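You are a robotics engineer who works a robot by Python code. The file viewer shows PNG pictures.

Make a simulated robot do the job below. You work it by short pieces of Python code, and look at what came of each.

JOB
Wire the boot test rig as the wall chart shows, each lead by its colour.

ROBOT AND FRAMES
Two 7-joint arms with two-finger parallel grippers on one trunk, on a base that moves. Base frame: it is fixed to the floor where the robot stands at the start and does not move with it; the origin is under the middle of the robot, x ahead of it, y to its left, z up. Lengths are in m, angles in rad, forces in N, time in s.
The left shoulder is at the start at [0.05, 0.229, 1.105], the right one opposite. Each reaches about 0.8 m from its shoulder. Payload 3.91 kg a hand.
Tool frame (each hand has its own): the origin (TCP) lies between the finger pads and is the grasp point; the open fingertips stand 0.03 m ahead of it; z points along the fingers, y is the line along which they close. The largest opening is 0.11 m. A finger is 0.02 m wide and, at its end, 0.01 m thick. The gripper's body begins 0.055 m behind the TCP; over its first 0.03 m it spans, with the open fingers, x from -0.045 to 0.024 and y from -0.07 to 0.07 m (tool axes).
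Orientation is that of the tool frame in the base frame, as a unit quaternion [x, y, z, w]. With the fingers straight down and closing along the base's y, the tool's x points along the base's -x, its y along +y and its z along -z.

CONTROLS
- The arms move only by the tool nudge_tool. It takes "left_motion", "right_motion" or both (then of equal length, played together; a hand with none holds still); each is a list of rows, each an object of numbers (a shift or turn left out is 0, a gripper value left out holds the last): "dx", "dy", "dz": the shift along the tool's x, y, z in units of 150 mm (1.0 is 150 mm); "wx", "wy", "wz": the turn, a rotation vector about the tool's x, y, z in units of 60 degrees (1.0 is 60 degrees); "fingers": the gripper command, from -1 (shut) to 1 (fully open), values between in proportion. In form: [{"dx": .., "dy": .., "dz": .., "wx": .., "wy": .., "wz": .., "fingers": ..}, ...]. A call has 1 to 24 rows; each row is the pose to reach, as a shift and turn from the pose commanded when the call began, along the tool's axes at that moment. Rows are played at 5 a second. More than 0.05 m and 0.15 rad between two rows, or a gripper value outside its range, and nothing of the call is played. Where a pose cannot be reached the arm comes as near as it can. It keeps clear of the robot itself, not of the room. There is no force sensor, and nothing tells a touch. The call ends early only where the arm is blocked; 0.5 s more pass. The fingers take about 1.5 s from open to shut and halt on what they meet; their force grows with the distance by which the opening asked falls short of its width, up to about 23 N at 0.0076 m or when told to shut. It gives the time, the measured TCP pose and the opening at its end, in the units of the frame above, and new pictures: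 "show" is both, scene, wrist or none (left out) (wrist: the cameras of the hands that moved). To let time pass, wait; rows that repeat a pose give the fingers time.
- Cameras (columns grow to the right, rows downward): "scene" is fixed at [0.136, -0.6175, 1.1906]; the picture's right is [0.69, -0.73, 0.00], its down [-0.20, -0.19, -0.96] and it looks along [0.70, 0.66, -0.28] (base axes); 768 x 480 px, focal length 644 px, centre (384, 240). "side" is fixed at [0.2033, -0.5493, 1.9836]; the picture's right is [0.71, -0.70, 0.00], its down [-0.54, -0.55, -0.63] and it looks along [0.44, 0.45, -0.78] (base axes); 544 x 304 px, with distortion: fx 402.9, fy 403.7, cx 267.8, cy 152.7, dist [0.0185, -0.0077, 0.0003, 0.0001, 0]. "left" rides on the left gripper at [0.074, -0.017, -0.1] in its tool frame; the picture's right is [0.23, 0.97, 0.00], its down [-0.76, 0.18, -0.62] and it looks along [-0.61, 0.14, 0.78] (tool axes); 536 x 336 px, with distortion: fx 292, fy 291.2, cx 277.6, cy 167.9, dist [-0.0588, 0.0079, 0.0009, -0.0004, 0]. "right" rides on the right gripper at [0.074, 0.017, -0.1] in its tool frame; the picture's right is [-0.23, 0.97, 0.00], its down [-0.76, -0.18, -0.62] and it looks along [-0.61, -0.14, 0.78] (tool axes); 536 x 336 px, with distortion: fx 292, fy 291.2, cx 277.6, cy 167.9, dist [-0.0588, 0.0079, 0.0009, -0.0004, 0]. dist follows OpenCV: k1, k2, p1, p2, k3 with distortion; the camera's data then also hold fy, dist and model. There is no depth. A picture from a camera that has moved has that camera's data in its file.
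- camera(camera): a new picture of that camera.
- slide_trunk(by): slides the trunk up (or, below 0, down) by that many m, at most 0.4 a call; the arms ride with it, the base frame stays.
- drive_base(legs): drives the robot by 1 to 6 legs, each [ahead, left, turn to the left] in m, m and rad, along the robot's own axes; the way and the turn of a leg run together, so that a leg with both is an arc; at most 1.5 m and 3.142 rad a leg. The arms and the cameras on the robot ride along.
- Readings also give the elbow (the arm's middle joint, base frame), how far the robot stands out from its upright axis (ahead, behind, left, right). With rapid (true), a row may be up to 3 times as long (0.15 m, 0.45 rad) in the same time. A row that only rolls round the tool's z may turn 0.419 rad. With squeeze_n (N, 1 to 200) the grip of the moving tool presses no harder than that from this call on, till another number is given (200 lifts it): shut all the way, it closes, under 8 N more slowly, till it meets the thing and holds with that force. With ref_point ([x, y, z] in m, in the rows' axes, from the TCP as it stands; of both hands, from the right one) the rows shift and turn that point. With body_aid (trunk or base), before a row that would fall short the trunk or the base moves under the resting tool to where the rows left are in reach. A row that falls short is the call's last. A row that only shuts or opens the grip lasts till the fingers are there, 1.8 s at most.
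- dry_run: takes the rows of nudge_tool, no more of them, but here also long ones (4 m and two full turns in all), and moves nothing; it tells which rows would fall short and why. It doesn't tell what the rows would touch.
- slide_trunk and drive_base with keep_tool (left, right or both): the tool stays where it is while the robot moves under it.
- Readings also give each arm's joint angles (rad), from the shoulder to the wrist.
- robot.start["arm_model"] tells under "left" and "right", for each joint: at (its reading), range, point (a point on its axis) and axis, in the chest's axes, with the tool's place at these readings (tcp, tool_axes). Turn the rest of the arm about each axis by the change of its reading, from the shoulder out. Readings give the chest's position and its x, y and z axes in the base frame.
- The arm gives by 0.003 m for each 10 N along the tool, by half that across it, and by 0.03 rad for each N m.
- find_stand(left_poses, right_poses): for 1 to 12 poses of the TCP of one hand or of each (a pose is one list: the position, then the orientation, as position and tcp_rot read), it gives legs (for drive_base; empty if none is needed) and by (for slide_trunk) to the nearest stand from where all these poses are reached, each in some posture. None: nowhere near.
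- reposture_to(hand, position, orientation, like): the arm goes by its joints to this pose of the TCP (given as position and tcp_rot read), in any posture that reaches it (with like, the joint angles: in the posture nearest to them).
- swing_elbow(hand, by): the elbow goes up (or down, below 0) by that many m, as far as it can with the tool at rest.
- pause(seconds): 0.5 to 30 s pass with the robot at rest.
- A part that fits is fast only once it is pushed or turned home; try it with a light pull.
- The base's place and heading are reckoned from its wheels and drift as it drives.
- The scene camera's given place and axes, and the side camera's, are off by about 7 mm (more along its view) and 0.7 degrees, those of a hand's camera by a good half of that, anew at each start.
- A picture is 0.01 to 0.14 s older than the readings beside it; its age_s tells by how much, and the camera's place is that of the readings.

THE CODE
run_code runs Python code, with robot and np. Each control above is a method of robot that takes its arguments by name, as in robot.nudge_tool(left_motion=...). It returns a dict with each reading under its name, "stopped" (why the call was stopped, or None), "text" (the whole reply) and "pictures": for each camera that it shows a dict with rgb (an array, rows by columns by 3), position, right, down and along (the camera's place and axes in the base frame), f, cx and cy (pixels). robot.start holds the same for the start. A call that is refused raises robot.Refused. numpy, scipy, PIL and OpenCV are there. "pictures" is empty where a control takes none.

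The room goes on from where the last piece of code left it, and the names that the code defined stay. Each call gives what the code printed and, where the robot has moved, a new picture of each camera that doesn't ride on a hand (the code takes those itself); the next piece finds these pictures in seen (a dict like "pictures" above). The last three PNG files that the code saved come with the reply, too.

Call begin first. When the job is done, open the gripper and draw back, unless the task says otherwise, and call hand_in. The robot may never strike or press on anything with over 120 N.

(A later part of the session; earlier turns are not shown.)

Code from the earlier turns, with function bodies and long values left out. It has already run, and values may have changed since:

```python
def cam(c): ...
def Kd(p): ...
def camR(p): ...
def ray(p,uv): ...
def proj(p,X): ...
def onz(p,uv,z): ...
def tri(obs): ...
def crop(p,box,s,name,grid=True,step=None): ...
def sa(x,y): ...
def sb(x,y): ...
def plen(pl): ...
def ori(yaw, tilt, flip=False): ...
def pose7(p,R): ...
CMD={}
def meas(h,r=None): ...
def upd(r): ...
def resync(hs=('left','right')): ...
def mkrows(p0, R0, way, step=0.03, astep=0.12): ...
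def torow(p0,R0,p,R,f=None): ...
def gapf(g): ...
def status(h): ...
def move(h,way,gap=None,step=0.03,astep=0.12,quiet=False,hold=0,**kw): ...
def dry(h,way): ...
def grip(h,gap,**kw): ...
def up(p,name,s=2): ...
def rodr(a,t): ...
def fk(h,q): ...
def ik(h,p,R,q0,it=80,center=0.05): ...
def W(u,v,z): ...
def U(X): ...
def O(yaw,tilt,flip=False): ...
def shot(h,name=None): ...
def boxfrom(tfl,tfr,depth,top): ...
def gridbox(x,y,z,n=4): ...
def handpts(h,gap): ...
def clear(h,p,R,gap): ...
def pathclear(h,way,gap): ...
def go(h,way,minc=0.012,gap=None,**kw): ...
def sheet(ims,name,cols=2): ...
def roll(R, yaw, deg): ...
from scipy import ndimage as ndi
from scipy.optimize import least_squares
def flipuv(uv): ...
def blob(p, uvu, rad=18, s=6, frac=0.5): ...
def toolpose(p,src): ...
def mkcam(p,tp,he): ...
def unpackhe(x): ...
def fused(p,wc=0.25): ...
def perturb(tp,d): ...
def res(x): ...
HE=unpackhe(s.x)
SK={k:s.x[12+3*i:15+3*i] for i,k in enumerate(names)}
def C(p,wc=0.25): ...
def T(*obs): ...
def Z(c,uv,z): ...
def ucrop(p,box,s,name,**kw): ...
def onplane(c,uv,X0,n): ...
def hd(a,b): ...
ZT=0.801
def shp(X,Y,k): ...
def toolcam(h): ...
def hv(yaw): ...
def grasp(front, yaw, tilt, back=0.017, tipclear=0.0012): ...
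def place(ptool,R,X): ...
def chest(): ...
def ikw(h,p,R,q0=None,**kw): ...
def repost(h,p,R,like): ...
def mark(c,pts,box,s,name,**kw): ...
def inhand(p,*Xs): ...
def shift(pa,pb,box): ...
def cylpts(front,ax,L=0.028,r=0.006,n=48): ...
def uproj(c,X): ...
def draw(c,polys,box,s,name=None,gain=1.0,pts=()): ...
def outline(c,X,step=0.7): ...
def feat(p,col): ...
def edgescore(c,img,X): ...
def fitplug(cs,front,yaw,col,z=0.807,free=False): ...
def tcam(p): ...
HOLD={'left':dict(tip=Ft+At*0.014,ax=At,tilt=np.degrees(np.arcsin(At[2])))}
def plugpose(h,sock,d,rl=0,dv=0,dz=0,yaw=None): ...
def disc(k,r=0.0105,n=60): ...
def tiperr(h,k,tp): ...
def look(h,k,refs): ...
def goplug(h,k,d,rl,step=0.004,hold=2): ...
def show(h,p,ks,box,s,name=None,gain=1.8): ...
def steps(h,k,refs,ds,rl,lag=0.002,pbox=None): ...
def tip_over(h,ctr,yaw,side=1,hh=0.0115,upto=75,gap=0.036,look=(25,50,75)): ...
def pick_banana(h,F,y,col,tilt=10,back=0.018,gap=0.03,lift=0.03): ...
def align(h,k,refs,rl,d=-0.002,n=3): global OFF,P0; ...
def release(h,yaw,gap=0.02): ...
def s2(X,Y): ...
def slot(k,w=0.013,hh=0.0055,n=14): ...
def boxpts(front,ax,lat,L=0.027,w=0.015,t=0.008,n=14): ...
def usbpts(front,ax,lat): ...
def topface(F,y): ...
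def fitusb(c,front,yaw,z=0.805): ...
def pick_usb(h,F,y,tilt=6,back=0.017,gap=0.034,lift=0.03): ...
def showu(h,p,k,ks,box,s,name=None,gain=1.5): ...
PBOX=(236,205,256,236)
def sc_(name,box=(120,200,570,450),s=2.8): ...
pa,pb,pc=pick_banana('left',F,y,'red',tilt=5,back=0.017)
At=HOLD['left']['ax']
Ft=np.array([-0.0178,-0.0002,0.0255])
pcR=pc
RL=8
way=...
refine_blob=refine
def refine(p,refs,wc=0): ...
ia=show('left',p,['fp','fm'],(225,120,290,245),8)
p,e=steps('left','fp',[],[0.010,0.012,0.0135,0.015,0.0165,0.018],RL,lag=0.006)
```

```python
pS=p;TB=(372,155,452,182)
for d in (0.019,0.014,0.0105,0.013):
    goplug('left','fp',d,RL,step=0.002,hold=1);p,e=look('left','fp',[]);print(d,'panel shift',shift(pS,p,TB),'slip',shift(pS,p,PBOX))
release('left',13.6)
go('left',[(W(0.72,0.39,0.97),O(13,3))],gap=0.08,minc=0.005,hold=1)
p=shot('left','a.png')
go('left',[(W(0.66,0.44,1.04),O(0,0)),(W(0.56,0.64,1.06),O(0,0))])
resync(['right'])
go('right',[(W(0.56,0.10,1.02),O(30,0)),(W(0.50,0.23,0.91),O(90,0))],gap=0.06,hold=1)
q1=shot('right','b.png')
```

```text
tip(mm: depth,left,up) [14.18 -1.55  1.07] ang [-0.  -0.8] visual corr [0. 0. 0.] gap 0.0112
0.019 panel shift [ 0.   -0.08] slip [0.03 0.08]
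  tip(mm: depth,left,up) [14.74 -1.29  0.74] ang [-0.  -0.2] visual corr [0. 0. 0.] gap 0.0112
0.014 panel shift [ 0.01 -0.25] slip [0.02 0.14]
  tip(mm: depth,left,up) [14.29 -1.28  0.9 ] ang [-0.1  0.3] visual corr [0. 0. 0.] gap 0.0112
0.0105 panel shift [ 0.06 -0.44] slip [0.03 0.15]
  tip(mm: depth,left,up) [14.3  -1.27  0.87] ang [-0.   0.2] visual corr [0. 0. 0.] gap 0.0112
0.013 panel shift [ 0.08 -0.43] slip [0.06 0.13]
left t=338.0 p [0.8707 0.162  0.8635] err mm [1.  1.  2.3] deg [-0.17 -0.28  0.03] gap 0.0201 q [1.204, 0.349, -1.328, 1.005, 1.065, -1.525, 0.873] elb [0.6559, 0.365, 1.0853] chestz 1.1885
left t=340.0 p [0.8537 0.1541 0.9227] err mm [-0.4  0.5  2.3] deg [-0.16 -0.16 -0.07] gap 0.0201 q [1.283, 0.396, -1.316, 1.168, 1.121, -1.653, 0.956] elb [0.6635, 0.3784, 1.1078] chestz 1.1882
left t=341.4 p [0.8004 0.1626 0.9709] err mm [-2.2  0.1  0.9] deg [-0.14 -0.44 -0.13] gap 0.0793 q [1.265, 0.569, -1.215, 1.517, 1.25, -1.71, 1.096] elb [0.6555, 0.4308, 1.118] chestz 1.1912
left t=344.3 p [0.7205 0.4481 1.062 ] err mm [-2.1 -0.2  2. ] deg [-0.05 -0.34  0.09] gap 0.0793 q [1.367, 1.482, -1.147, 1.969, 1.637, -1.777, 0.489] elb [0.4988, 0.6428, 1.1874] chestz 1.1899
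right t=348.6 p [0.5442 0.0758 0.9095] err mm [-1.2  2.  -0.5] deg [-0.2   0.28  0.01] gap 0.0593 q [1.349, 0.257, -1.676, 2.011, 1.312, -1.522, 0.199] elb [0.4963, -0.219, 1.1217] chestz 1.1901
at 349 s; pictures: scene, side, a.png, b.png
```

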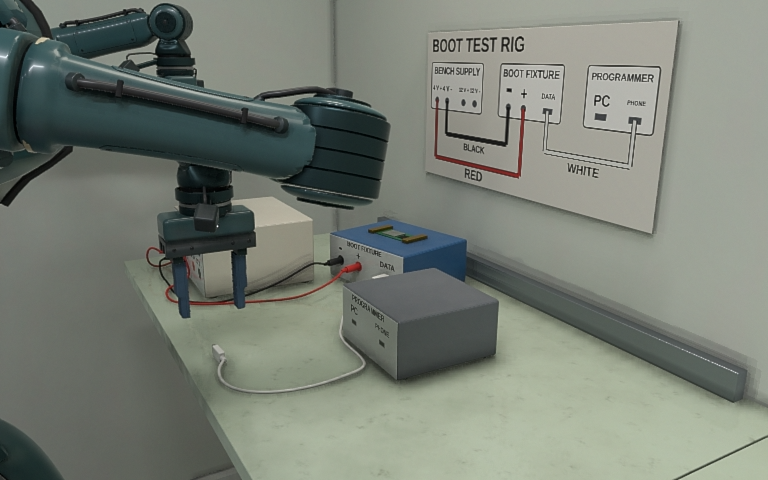

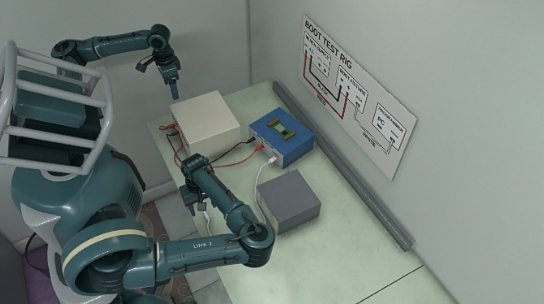

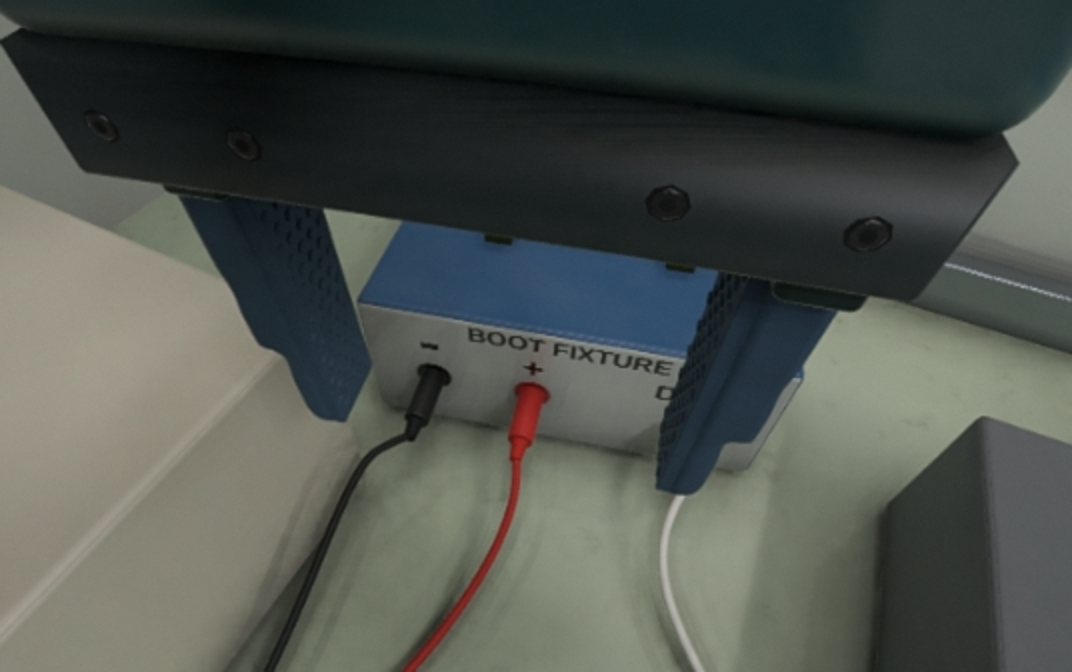

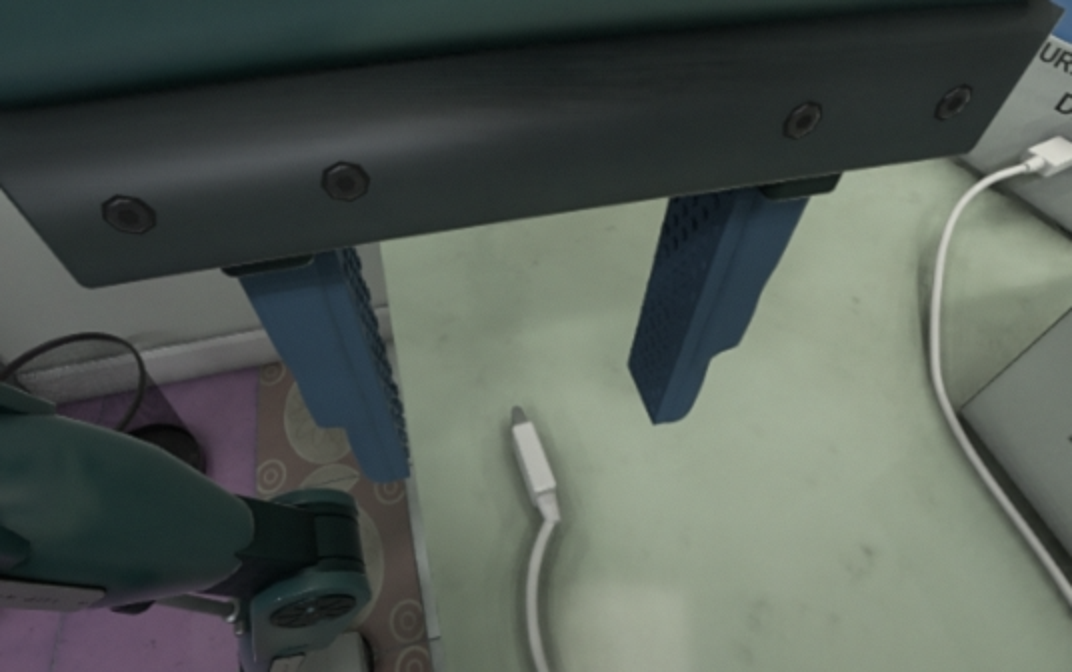

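```python
CMD['right']=fused(q1,0)
def topface_edge(F,y): return np.array([F+hv(y+90)*a*0.004-hv(y)*l+np.array([0,0,0.0075]) for a in (1,-1) for l in (0,0.027)])
c=C(q1,0);f=Z(c,(260.5,211.5),0.816);r=Z(c,(272,245),0.816);y=hd(f,r);print(U(f),U(r),y,np.linalg.norm(f-r))
F=f.copy();F[2]=0.8085
draw(c,usbpts(F,hv(y),np.array([0,0,1.])),(235,195,300,275),10,'a.png',gain=1.2);
```

```text
[0.5067 0.2656 0.816 ] [0.5084 0.2376 0.816 ] 93.36888530802587 0.02806268821969866
at 349 s; pictures: a.png
```

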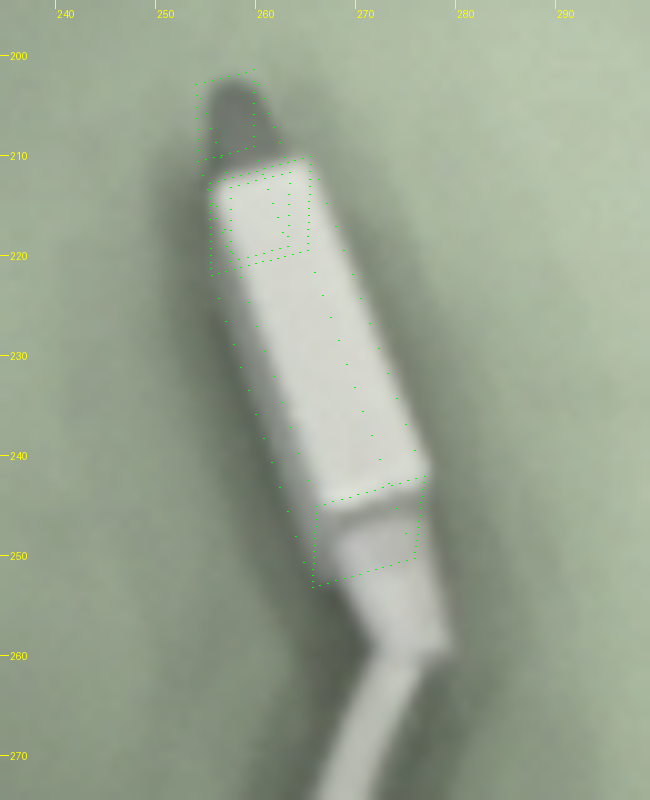

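```python
ctr=F-hv(y)*0.0135;R=O(y,0);gp=np.r_[ctr[:2],ZT+0.009+0.029]
go('right',[(gp+[0,0,0.02],R)],gap=0.026,step=0.015,hold=1,minc=0.005)
q=shot('right');err=fused(q,0)[0]-CMD['right'][0];print(err);gp=gp-err
move('right',[(gp,R)],step=0.006,hold=1);q=shot('right');print('z',fused(q,0)[0][2])
t,Rr=fused(q,0);Fe=Rr.T@(F-t);print(Fe)
grip('right',0.0);upd(robot.pause(seconds=0.5))
move('right',[(gp+[0,0,0.02],R)],step=0.007,hold=1);q2=shot('right')
bx=(230,160,295,260)
sheet([draw(C(q,0),usbpts(F,hv(y),np.array([0,0,1.])),bx,8,gain=1.3),draw(tcam(q2),usbpts(np.array([Fe[0],-0.0005,Fe[2]]),np.array([-1.,0,0]),np.array([0,0,1.])),bx,8,gain=1.3)],'a.png')
```

```text
right t=349.7 p [0.5578 0.0926 0.8575] err mm [-1.3 -0.1 -1.5] deg [0.09 0.07 0.31] gap 0.0256 q [1.269, 0.192, -1.751, 1.871, 1.215, -1.438, 0.098] elb [0.4979, -0.1996, 1.0952] chestz 1.1901
[-0.0004 -0.0003 -0.0009]
right t=350.8 p [0.5586 0.0917 0.8396] err mm [-0.9 -1.3 -0.3] deg [0.09 0.07 0.31] gap 0.0256 q [1.236, 0.188, -1.777, 1.84, 1.176, -1.408, 0.086] elb [0.4987, -0.1996, 1.0837] chestz 1.1901
z 0.8391022674732229
[-0.0143 -0.0005  0.0306]
right t=351.6 p [0.5585 0.0918 0.8394] err mm [-1.  -1.2 -0.5] deg [0.09 0.07 0.31] gap 0.0075 q [1.236, 0.188, -1.777, 1.84, 1.176, -1.408, 0.086] elb [0.4987, -0.1996, 1.0837] chestz 1.1901
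right t=353.1 p [0.5591 0.0914 0.858 ] err mm [-0.4 -1.6 -1.9] deg [0.09 0.07 0.31] gap 0.0075 q [1.272, 0.192, -1.758, 1.869, 1.215, -1.431, 0.099] elb [0.5004, -0.2002, 1.0962] chestz 1.1906
at 353 s; pictures: scene, side, a.png
```

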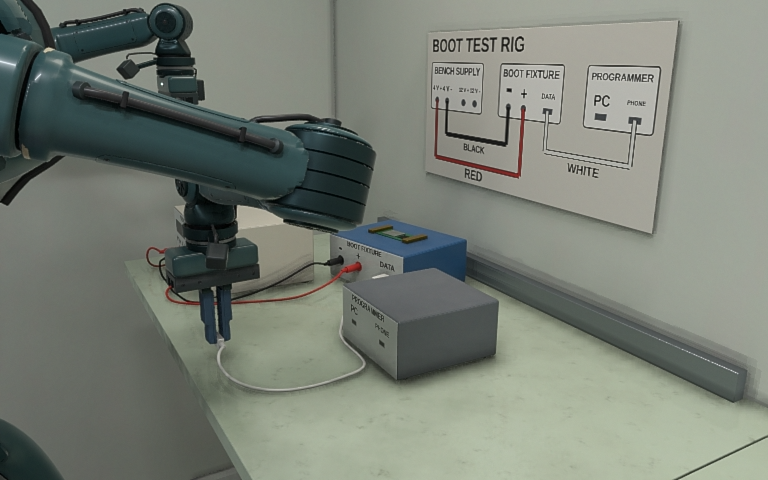

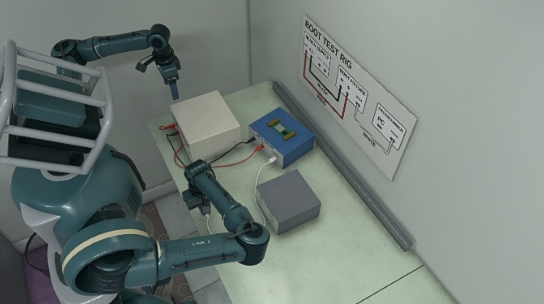

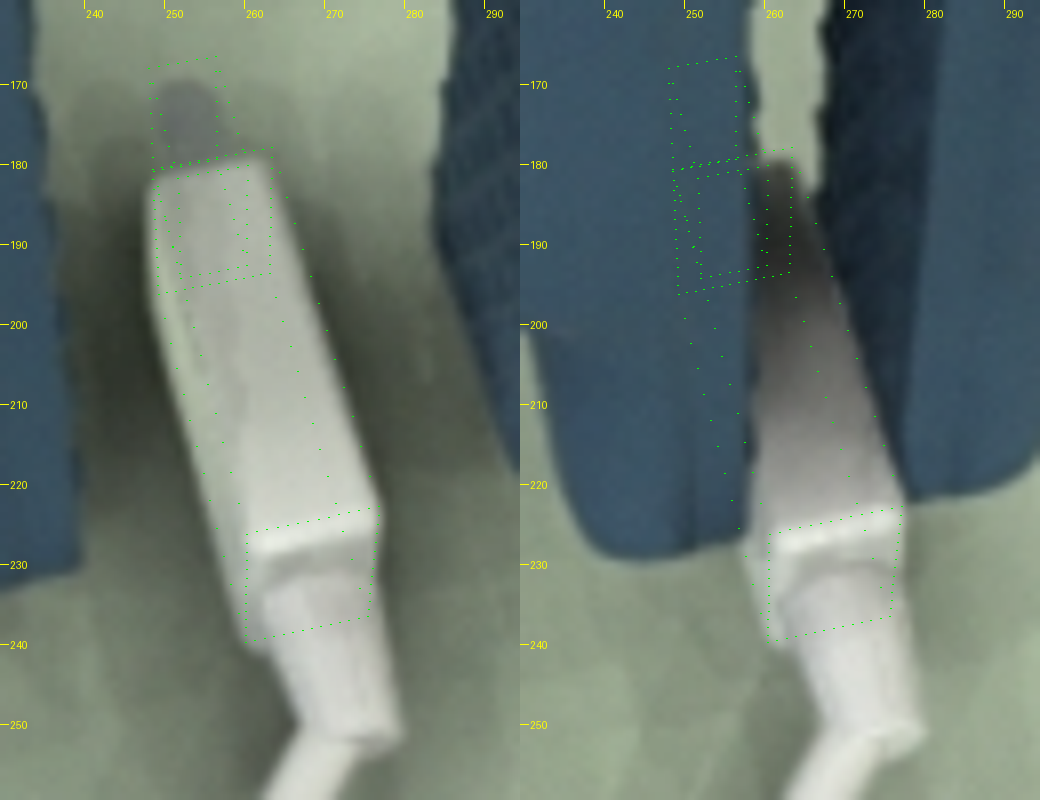

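```python
YL=15;RR=roll(O(YL,0),YL,45);pivT=np.array([0,-0.0045,0.0382])
tp,_=place(pivT,RR,W(0.565,0.225,ZT))
print(clear('right',tp,RR,0.011))
way=[(W(0.555,0.23,0.875),O(35,0)),(tp+[0,0,0.03],RR),(tp+[0,0,0.006],RR)]
print(pathclear('right',way,0.008))
go('right',way,step=0.012,astep=0.1,minc=0.003,hold=1)
q=shot('right','a.png');t,Rr=fused(q,0);print('pivot height',(t+Rr@pivT)[2]-ZT);sc_('b.png',(190,250,430,420),5);
```

```text
{'fing': (-0.002, 'table'), 'body': (0.0161, 'table'), 'cam': (0.0811, 'table')}
{'fing': (0.0051, 'table'), 'body': (0.0221, 'table'), 'cam': (0.0871, 'table')}
right t=358.2 p [0.6033 0.0258 0.8368] err mm [-2.  -0.4 -0.4] deg [ 0.18  0.21 -0.02] gap 0.0075 q [0.829, 0.639, -1.311, 1.712, 1.641, -0.96, 0.513] elb [0.3694, -0.2977, 1.0167] chestz 1.1898
pivot height 0.005276781780106821
at 358 s; pictures: scene, side, a.png, b.png
```

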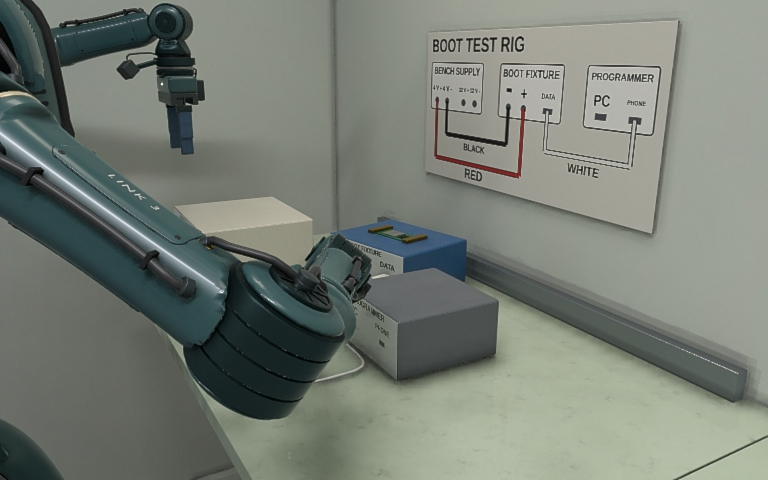

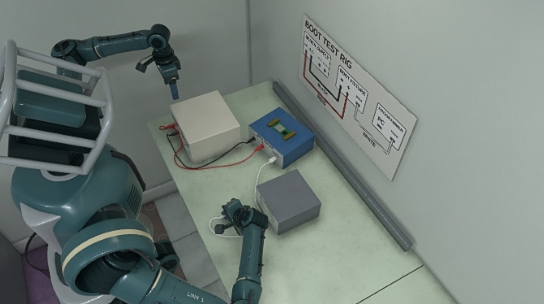

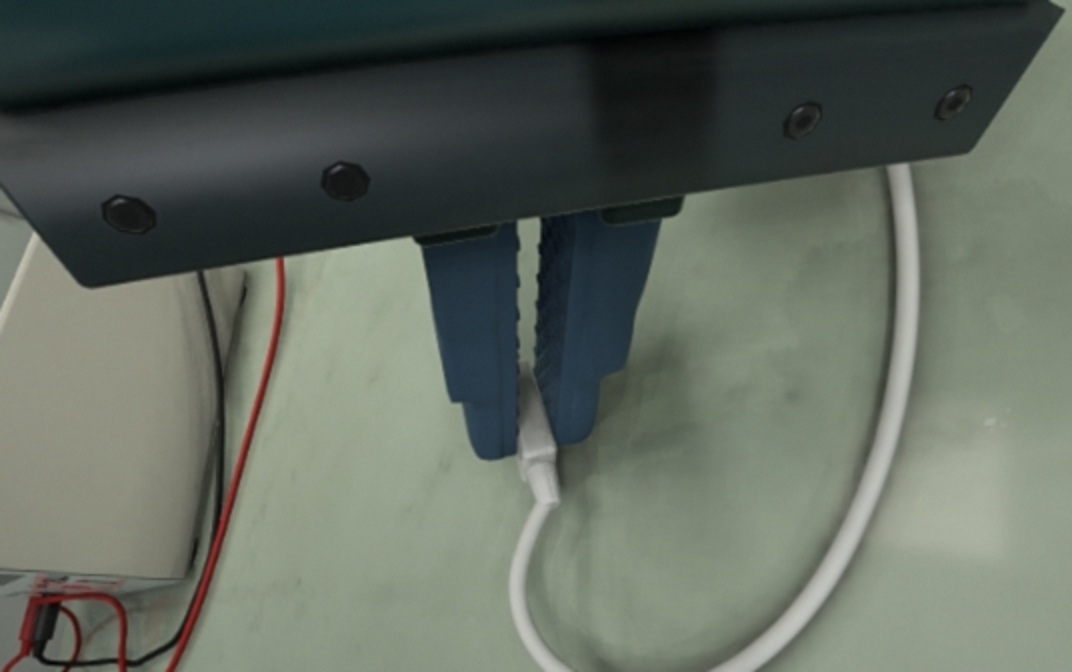

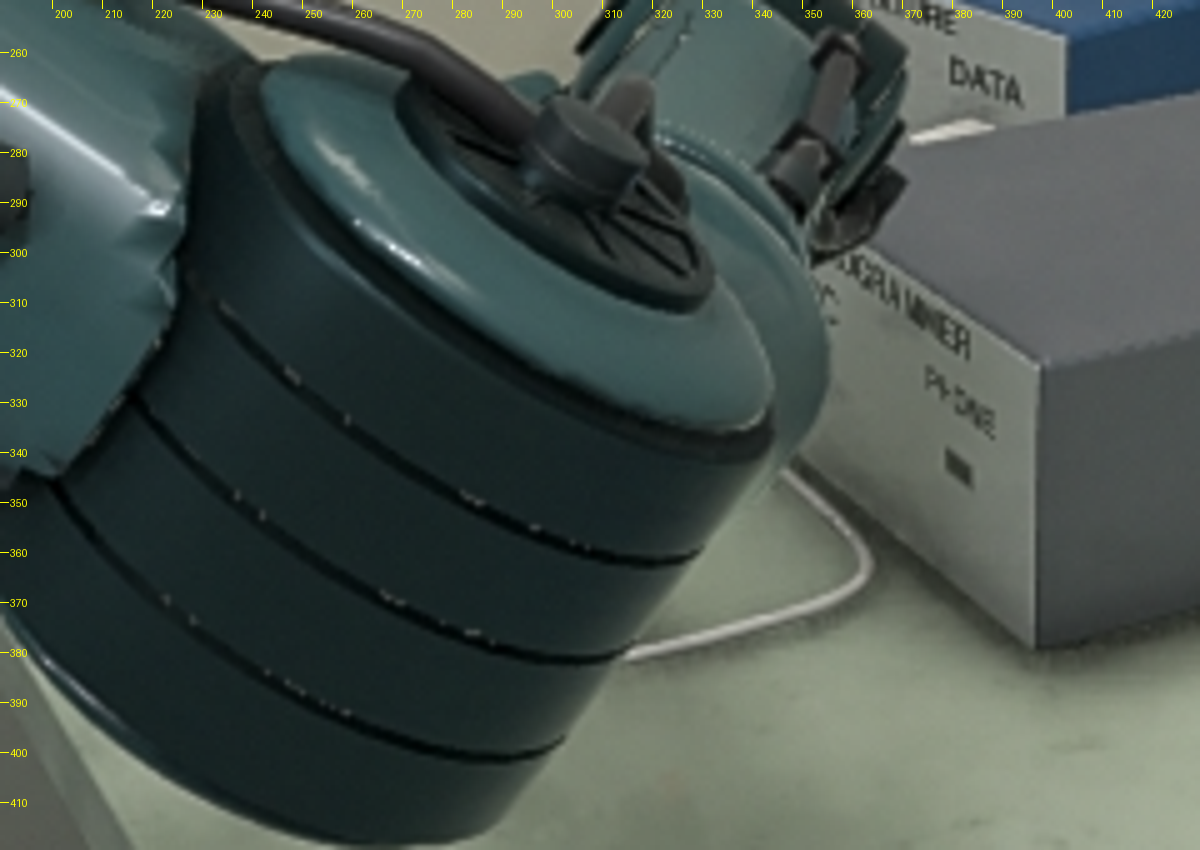

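```python
for dz in (0.003,0.0015,0.0005):
    move('right',[(tp+[0,0,dz],RR)],hold=1,quiet=True);q=shot('right');t,Rr=fused(q,0);hgt=(t+Rr@pivT)[2]-ZT;print(dz,'pivot height',hgt)
    if hgt<0.0005: break
p0=CMD['right'][0].copy();rt=hv(YL-90)
move('right',[(p0+RR[:,1]*0.002,RR)],gap=0.012,hold=3,quiet=True);qa=shot('right')
move('right',[(p0+RR[:,1]*0.002+rt*0.008,RR)],step=0.002,hold=1,quiet=True);qb=shot('right')
move('right',[(p0+RR[:,1]*0.002+rt*0.018+[0,0,0.001],RR)],step=0.003,hold=1,quiet=True);qc=shot('right')
move('right',[(p0+rt*0.03+[0,0,0.03],RR)],step=0.008,hold=1);qd=shot('right')
sheet([np.array(ucrop(q,(190,150,320,300),4,None,step=10)) for q in (qa,qb,qc,qd)],'a.png',2)
```

```text
0.003 pivot height 0.0013396281976469915
0.0015 pivot height -0.00023960415621548936
right t=363.5 p [ 0.6029 -0.004   0.8622] err mm [-1.3 -0.2 -0.5] deg [ 0.08  0.21 -0.02] gap 0.0126 q [0.852, 0.719, -1.26, 1.756, 1.702, -1.019, 0.489] elb [0.3562, -0.3136, 1.0339] chestz 1.1898
at 364 s; pictures: scene, side, a.png
```

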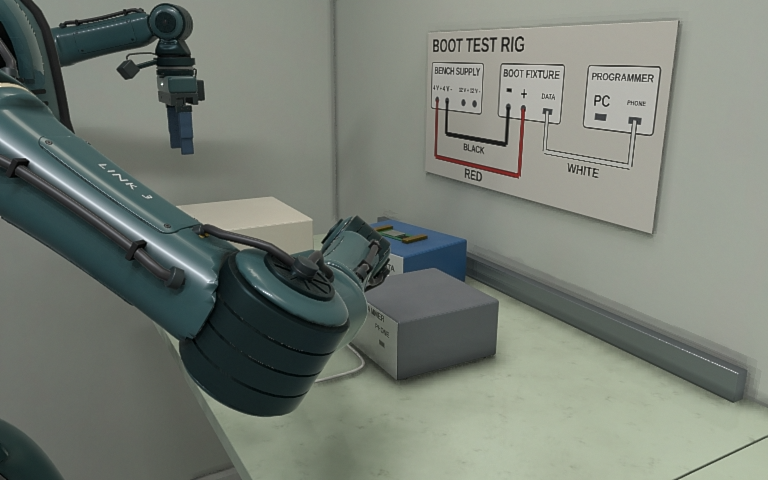

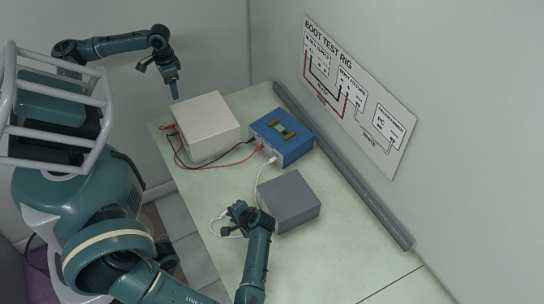

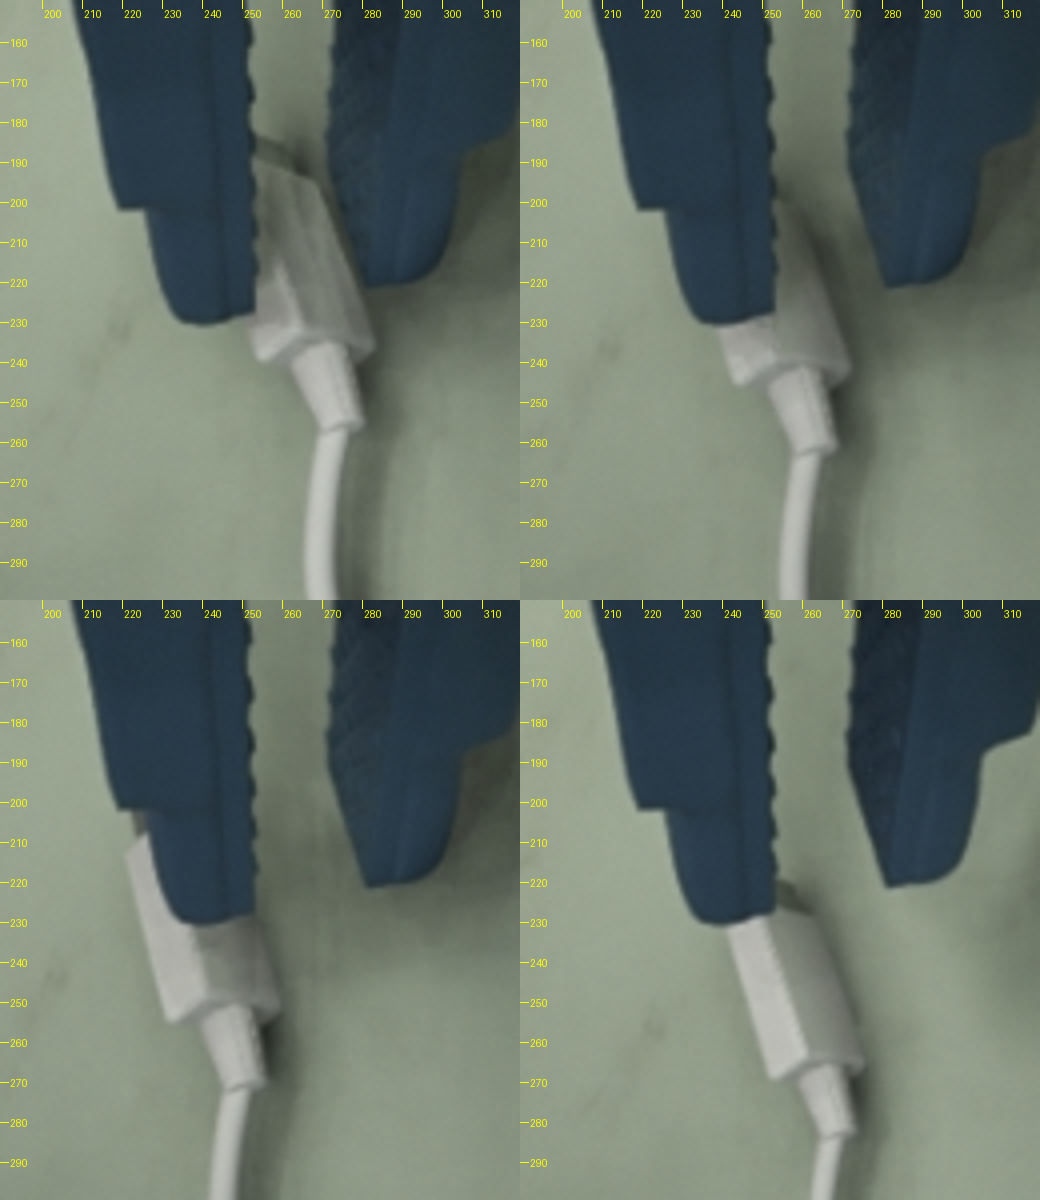

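```python
go('right',[(W(0.555,0.21,0.885),O(15,0))],gap=0.04,hold=1,step=0.015)
q1=shot('right','b.png');ucrop(q1,(220,190,320,300),8,'a.png')
```

```text
right t=365.4 p [0.5914 0.0382 0.8844] err mm [-0.7 -0.4 -0.6] deg [ 0.11 -0.35 -0.18] gap 0.0405 q [1.211, 0.346, -1.562, 1.873, 1.21, -1.56, 1.271] elb [0.4725, -0.2399, 1.0816] chestz 1.1878
at 365 s; pictures: scene, side, b.png, a.png
```

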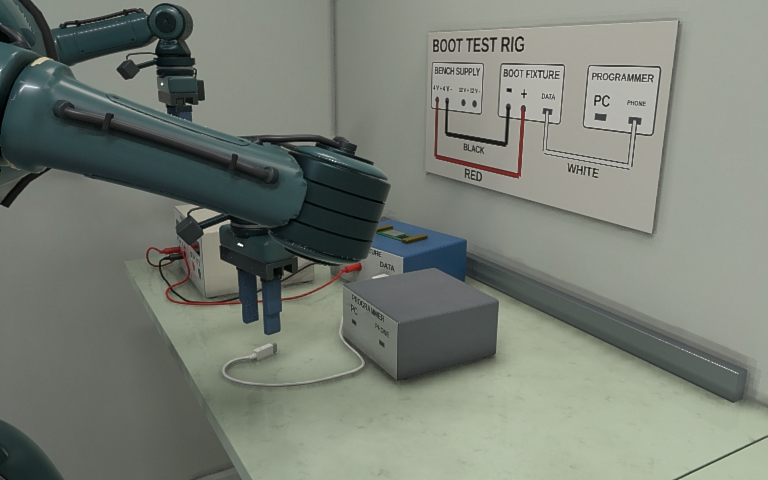

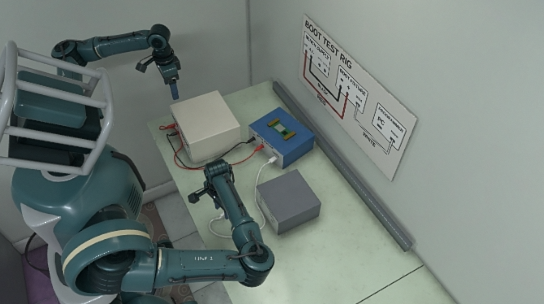

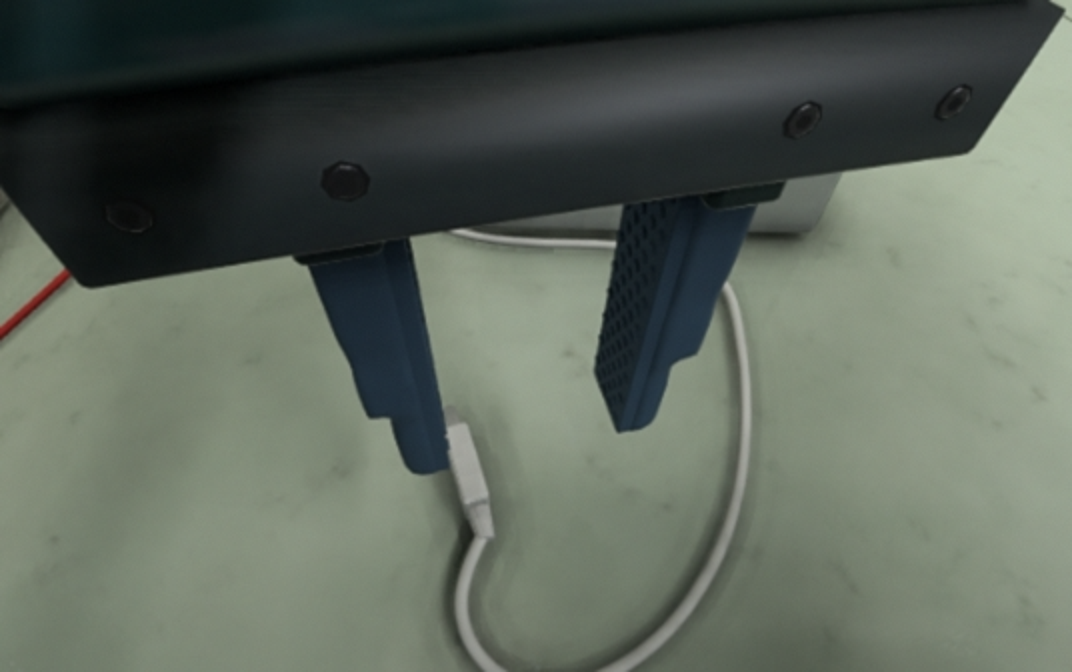

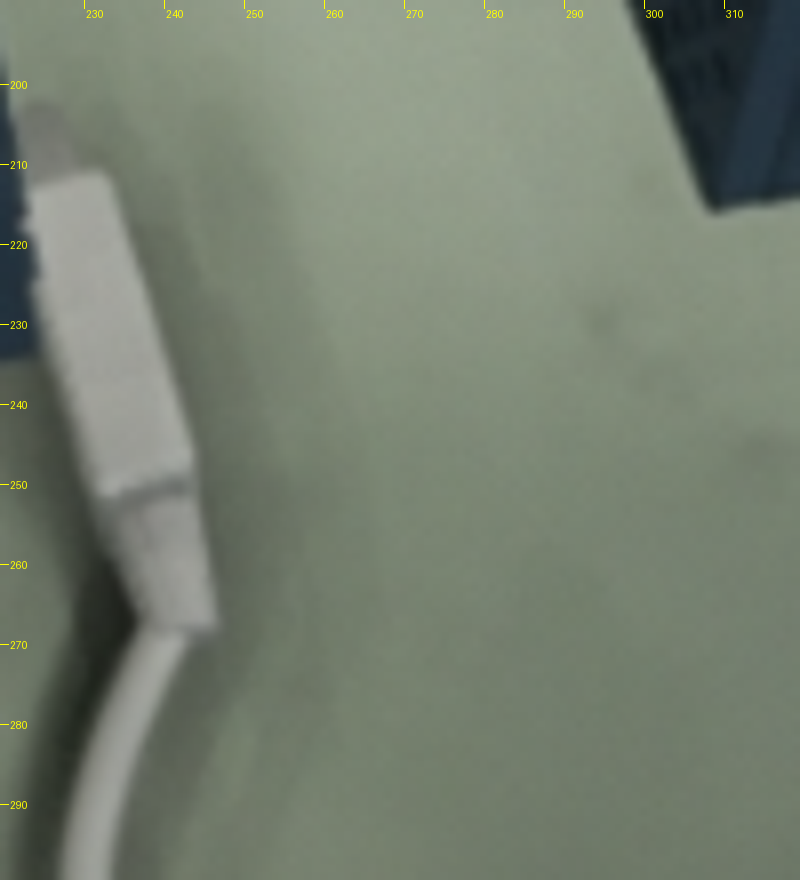

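```python
c=C(q1,0);f=Z(c,(227.8,211.7),0.816);r=Z(c,(237.5,249.5),0.816);y=hd(f,r);print(U(f),U(r),y,np.linalg.norm(f-r))
F=f.copy();F[2]=0.8085
TA=-10;RA=O(y,TA)
# rear edge of the pads 6.5 mm behind the body's front face at axis height; lowest (front) corner 1.5 mm over the bench
def apose(F,y):
    RA=O(y,TA);t=np.radians(-TA)
    zc=0.029-(0.0075-0.0015-0.02*np.sin(t))/np.cos(t)
    return place(np.array([0.01,0,zc]),RA,F-hv(y)*0.0065)
gp,RA=apose(F,y);print(clear('right',gp,RA,0.026))
go('right',[(gp+[0,0,0.022],RA)],gap=0.026,step=0.012,hold=1,minc=0.005)
q=shot('right');draw(C(q,0),usbpts(F,hv(y),np.array([0,0,1.])),(225,190,305,300),9,'a.png',gain=1.2);print(fused(q,0)[0]-CMD['right'][0])
```

```text
[0.5757 0.2319 0.816 ] [0.5495 0.2235 0.816 ] 17.65456534988125 0.02744068215582574
{'fing': (0.0005, 'table'), 'body': (0.0268, 'prg'), 'cam': (0.1259, 'table')}
right t=366.8 p [0.6249 0.0534 0.8525] err mm [-1.3 -0.1 -2.3] deg [0.19 0.21 0.25] gap 0.0254 q [1.183, 0.188, -1.557, 1.513, 1.346, -1.581, 1.019] elb [0.4914, -0.1945, 1.0703] chestz 1.1878
[-0.0006 -0.0009 -0.0018]
at 367 s; pictures: scene, side, a.png
```

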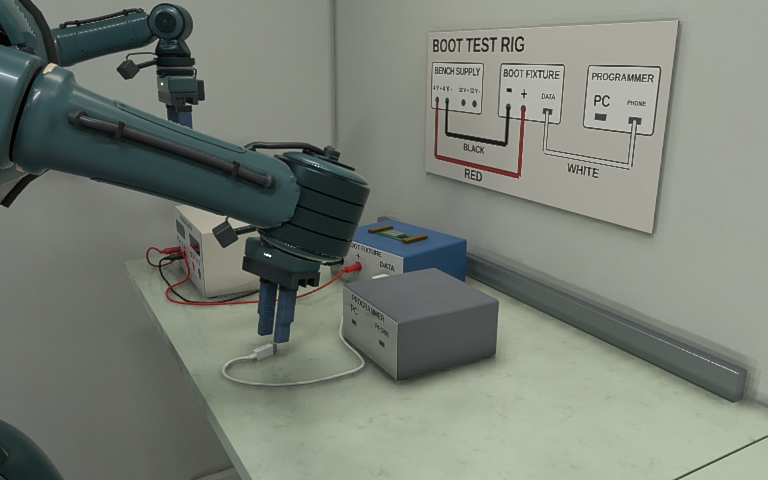

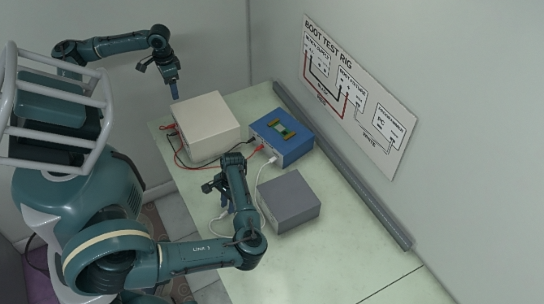

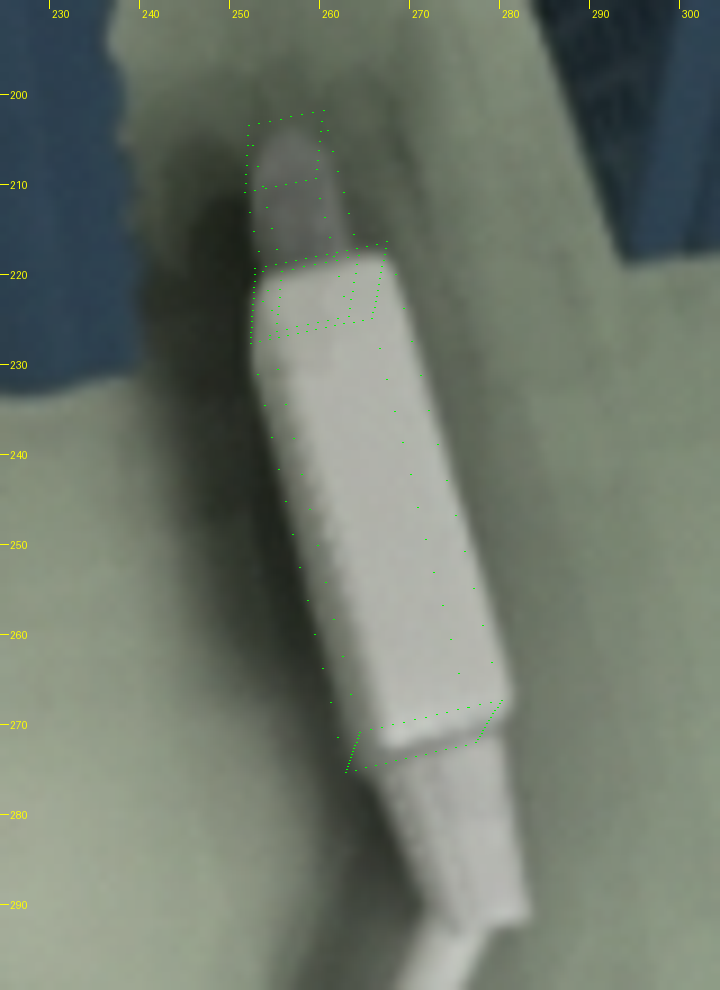

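```python
F=F-hv(y)*0.0007+hv(y-90)*0.0005;y+=1.0
gp,RA=apose(F,y);gp=gp-(fused(q,0)[0]-CMD['right'][0])
move('right',[(gp,RA)],step=0.006,hold=1);qa=shot('right');t,Rr=fused(qa,0)
FA=Rr.T@(F-t);AA=Rr.T@hv(y);print(FA,AA)
grip('right',0.0);upd(robot.pause(seconds=0.5))
move('right',[(gp+[0,0,0.03],RA)],step=0.008,hold=1);qb=shot('right')
FA[1]=-0.0005;AA[1]=0;AA/=np.linalg.norm(AA);LA=np.cross(AA,[0,1.,0])
bx=(230,185,305,295)
sheet([draw(C(qa,0),usbpts(F,hv(y),np.array([0,0,1.])),bx,8,gain=1.3),draw(tcam(qb),usbpts(FA,AA,LA),bx,8,gain=1.3)],'a.png')
YH=10;FH=W(0.585,0.24,0.875)
RAh=roll(O(YH,TA),YH,45);pAh,_=place(FA,RAh,FH)
TB_=8;RBh=roll(O(YH,TB_),YH,-45)
GB=np.array([-0.01,0,0.0215]);pBh,_=place(GB,RBh,FH-hv(YH)*0.0135)
print(clear('right',pAh,RAh,0.03),clear('left',pBh,RBh,0.03))
print(ikw('right',pAh,RAh)[:3],ikw('left',pBh,RBh)[:3])
go('right',[(pAh,RAh)],step=0.012,astep=0.1,hold=1)
resync(['left'])
wayB=[(W(0.55,0.45,1.03),O(5,5)),(pBh-RBh[:,2]*0.10,RBh),(pBh-RBh[:,2]*0.04,RBh),(pBh-RBh[:,2]*0.02,RBh),(pBh,RBh)]
print(pathclear('left',wayB,0.03));print(dry('left',wayB))
```

```text
right t=368.0 p [0.6255 0.0538 0.8318] err mm [-0.7 -0.2 -2.8] deg [0.17 0.21 0.29] gap 0.0254 q [1.166, 0.176, -1.595, 1.477, 1.332, -1.538, 0.988] elb [0.4936, -0.1929, 1.0651] chestz 1.188
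[ 0.004  -0.0003  0.0249] [-0.9841 -0.0053 -0.1774]
right t=368.8 p [0.6255 0.0539 0.8317] err mm [-0.7 -0.1 -2.9] deg [0.05 0.21 0.3 ] gap 0.0078 q [1.166, 0.176, -1.595, 1.477, 1.332, -1.538, 0.988] elb [0.4936, -0.1929, 1.0651] chestz 1.188
right t=370.5 p [0.6236 0.0532 0.8625] err mm [-2.6 -0.8 -2.1] deg [0.17 0.21 0.29] gap 0.0078 q [1.206, 0.188, -1.559, 1.529, 1.367, -1.592, 1.018] elb [0.4953, -0.1974, 1.0784] chestz 1.188
{'fing': (0.0514, 'table'), 'body': (0.0152, 'prg'), 'cam': (0.1367, 'prg')} {'fing': (0.0484, 'table'), 'body': (0.0712, 'table'), 'cam': (0.1271, 'table')}
(array([ 0.8499,  0.476 , -1.0921,  1.6016,  1.6521, -1.2785,  0.6175]), np.float64(1.1624049532473812e-15), np.float64(0.72862063507491)) (array([ 0.5107,  0.7038, -1.003 ,  2.1615,  0.8641, -0.9716,  1.3686]), np.float64(2.055382947370095e-16), np.float64(0.35174353381939216))
right t=372.6 p [0.6351 0.0404 0.8917] err mm [-0.7 -0.7 -0.5] deg [0.32 0.01 0.22] gap 0.0078 q [0.923, 0.513, -1.208, 1.599, 1.738, -1.199, 0.592] elb [0.408, -0.272, 1.0271] chestz 1.1902
{'fing': (0.0484, 'table'), 'body': (0.0658, 'sup'), 'cam': (0.1271, 'table')}
every row is in reach
at 373 s; pictures: scene, side, a.png
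```

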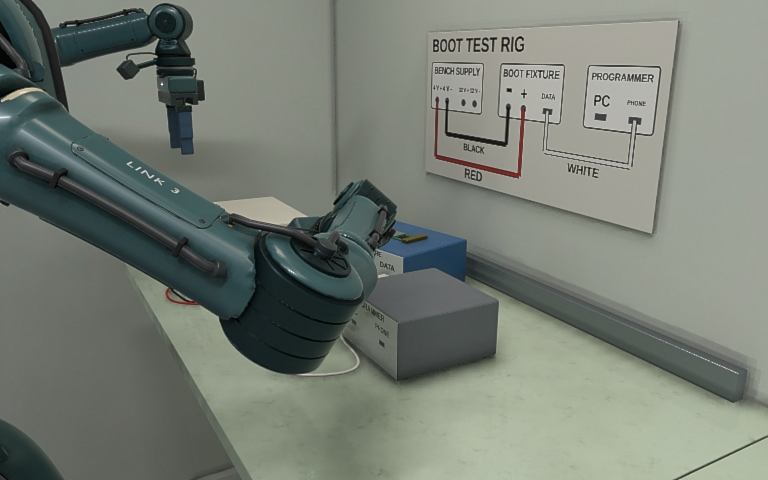

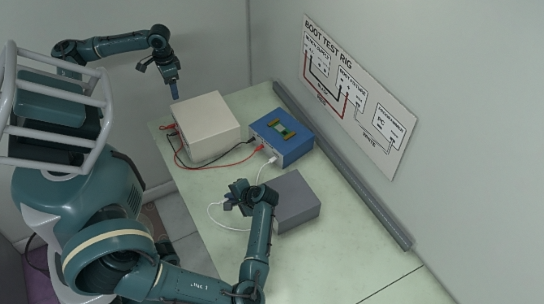

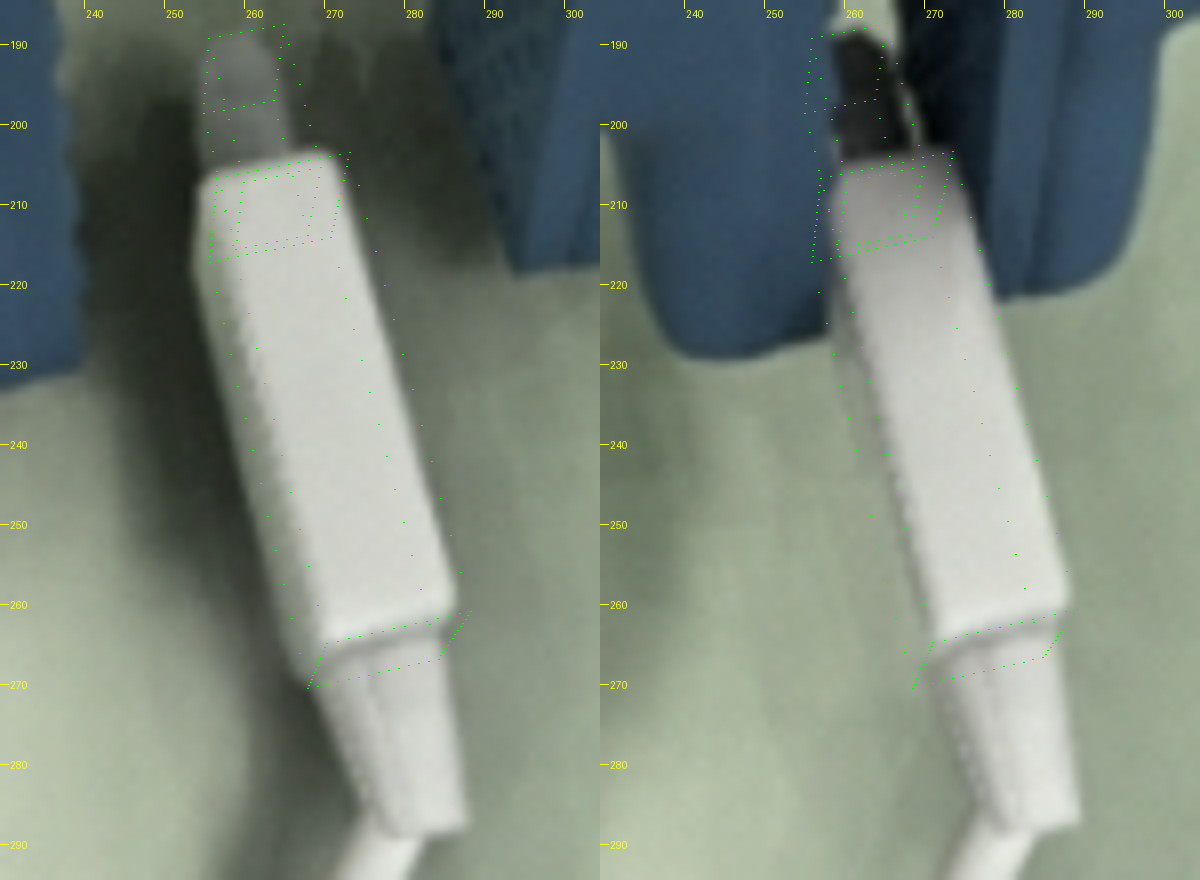

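```python
go('left',wayB[:2]+[(pBh-RBh[:,2]*0.03,RBh)],gap=0.03,step=0.02,astep=0.1,hold=1)
pl=shot('left');qr=shot('right');status('right')
tA,RAm=fused(qr,0);Fw=tA+RAm@FA;Aw=RAm@AA;Lw=RAm@LA
tB,RBm=fused(pl,0);print('plug in left tool',RBm.T@(Fw-tB),RBm.T@Aw,RBm.T@Lw)
def fingerpts(t,R,gap): 
    return [boxpts(t+R@np.array([0,s*(gap/2+0.005),0.029]),R[:,2],R[:,0],0.04,0.02,0.01) for s in (1,-1)]
draw(C(pl,0),usbpts(Fw,Aw,Lw),(190,130,340,290),6,'a.png',gain=1.5)
draw(C(qr,0),usbpts(Fw,Aw,Lw)+fingerpts(tB,RBm,0.03),(130,160,350,336),5,'b.png',gain=1.3);
```

```text
left t=377.7 p [0.6039 0.0976 0.9098] err mm [ 0.4  0.6 -0.3] deg [-0.23  0.25 -0.04] gap 0.0306 q [0.841, 0.887, -1.335, 2.241, 0.915, -0.78, 1.567] elb [0.5828, 0.5338, 1.0514] chestz 1.1898
right t=377.7 p [0.6352 0.0404 0.8917] err mm [-0.6 -0.7 -0.5] deg [0.21 0.01 0.23] gap 0.0078 q [0.925, 0.513, -1.208, 1.6, 1.737, -1.199, 0.595] elb [0.4094, -0.2735, 1.0268] chestz 1.1898
plug in left tool [-0.0229 -0.0002  0.0544] [-0.991  -0.0011  0.1339] [ 0.0023 -1.      0.0087]
at 378 s; pictures: scene, side, a.png, b.png
```

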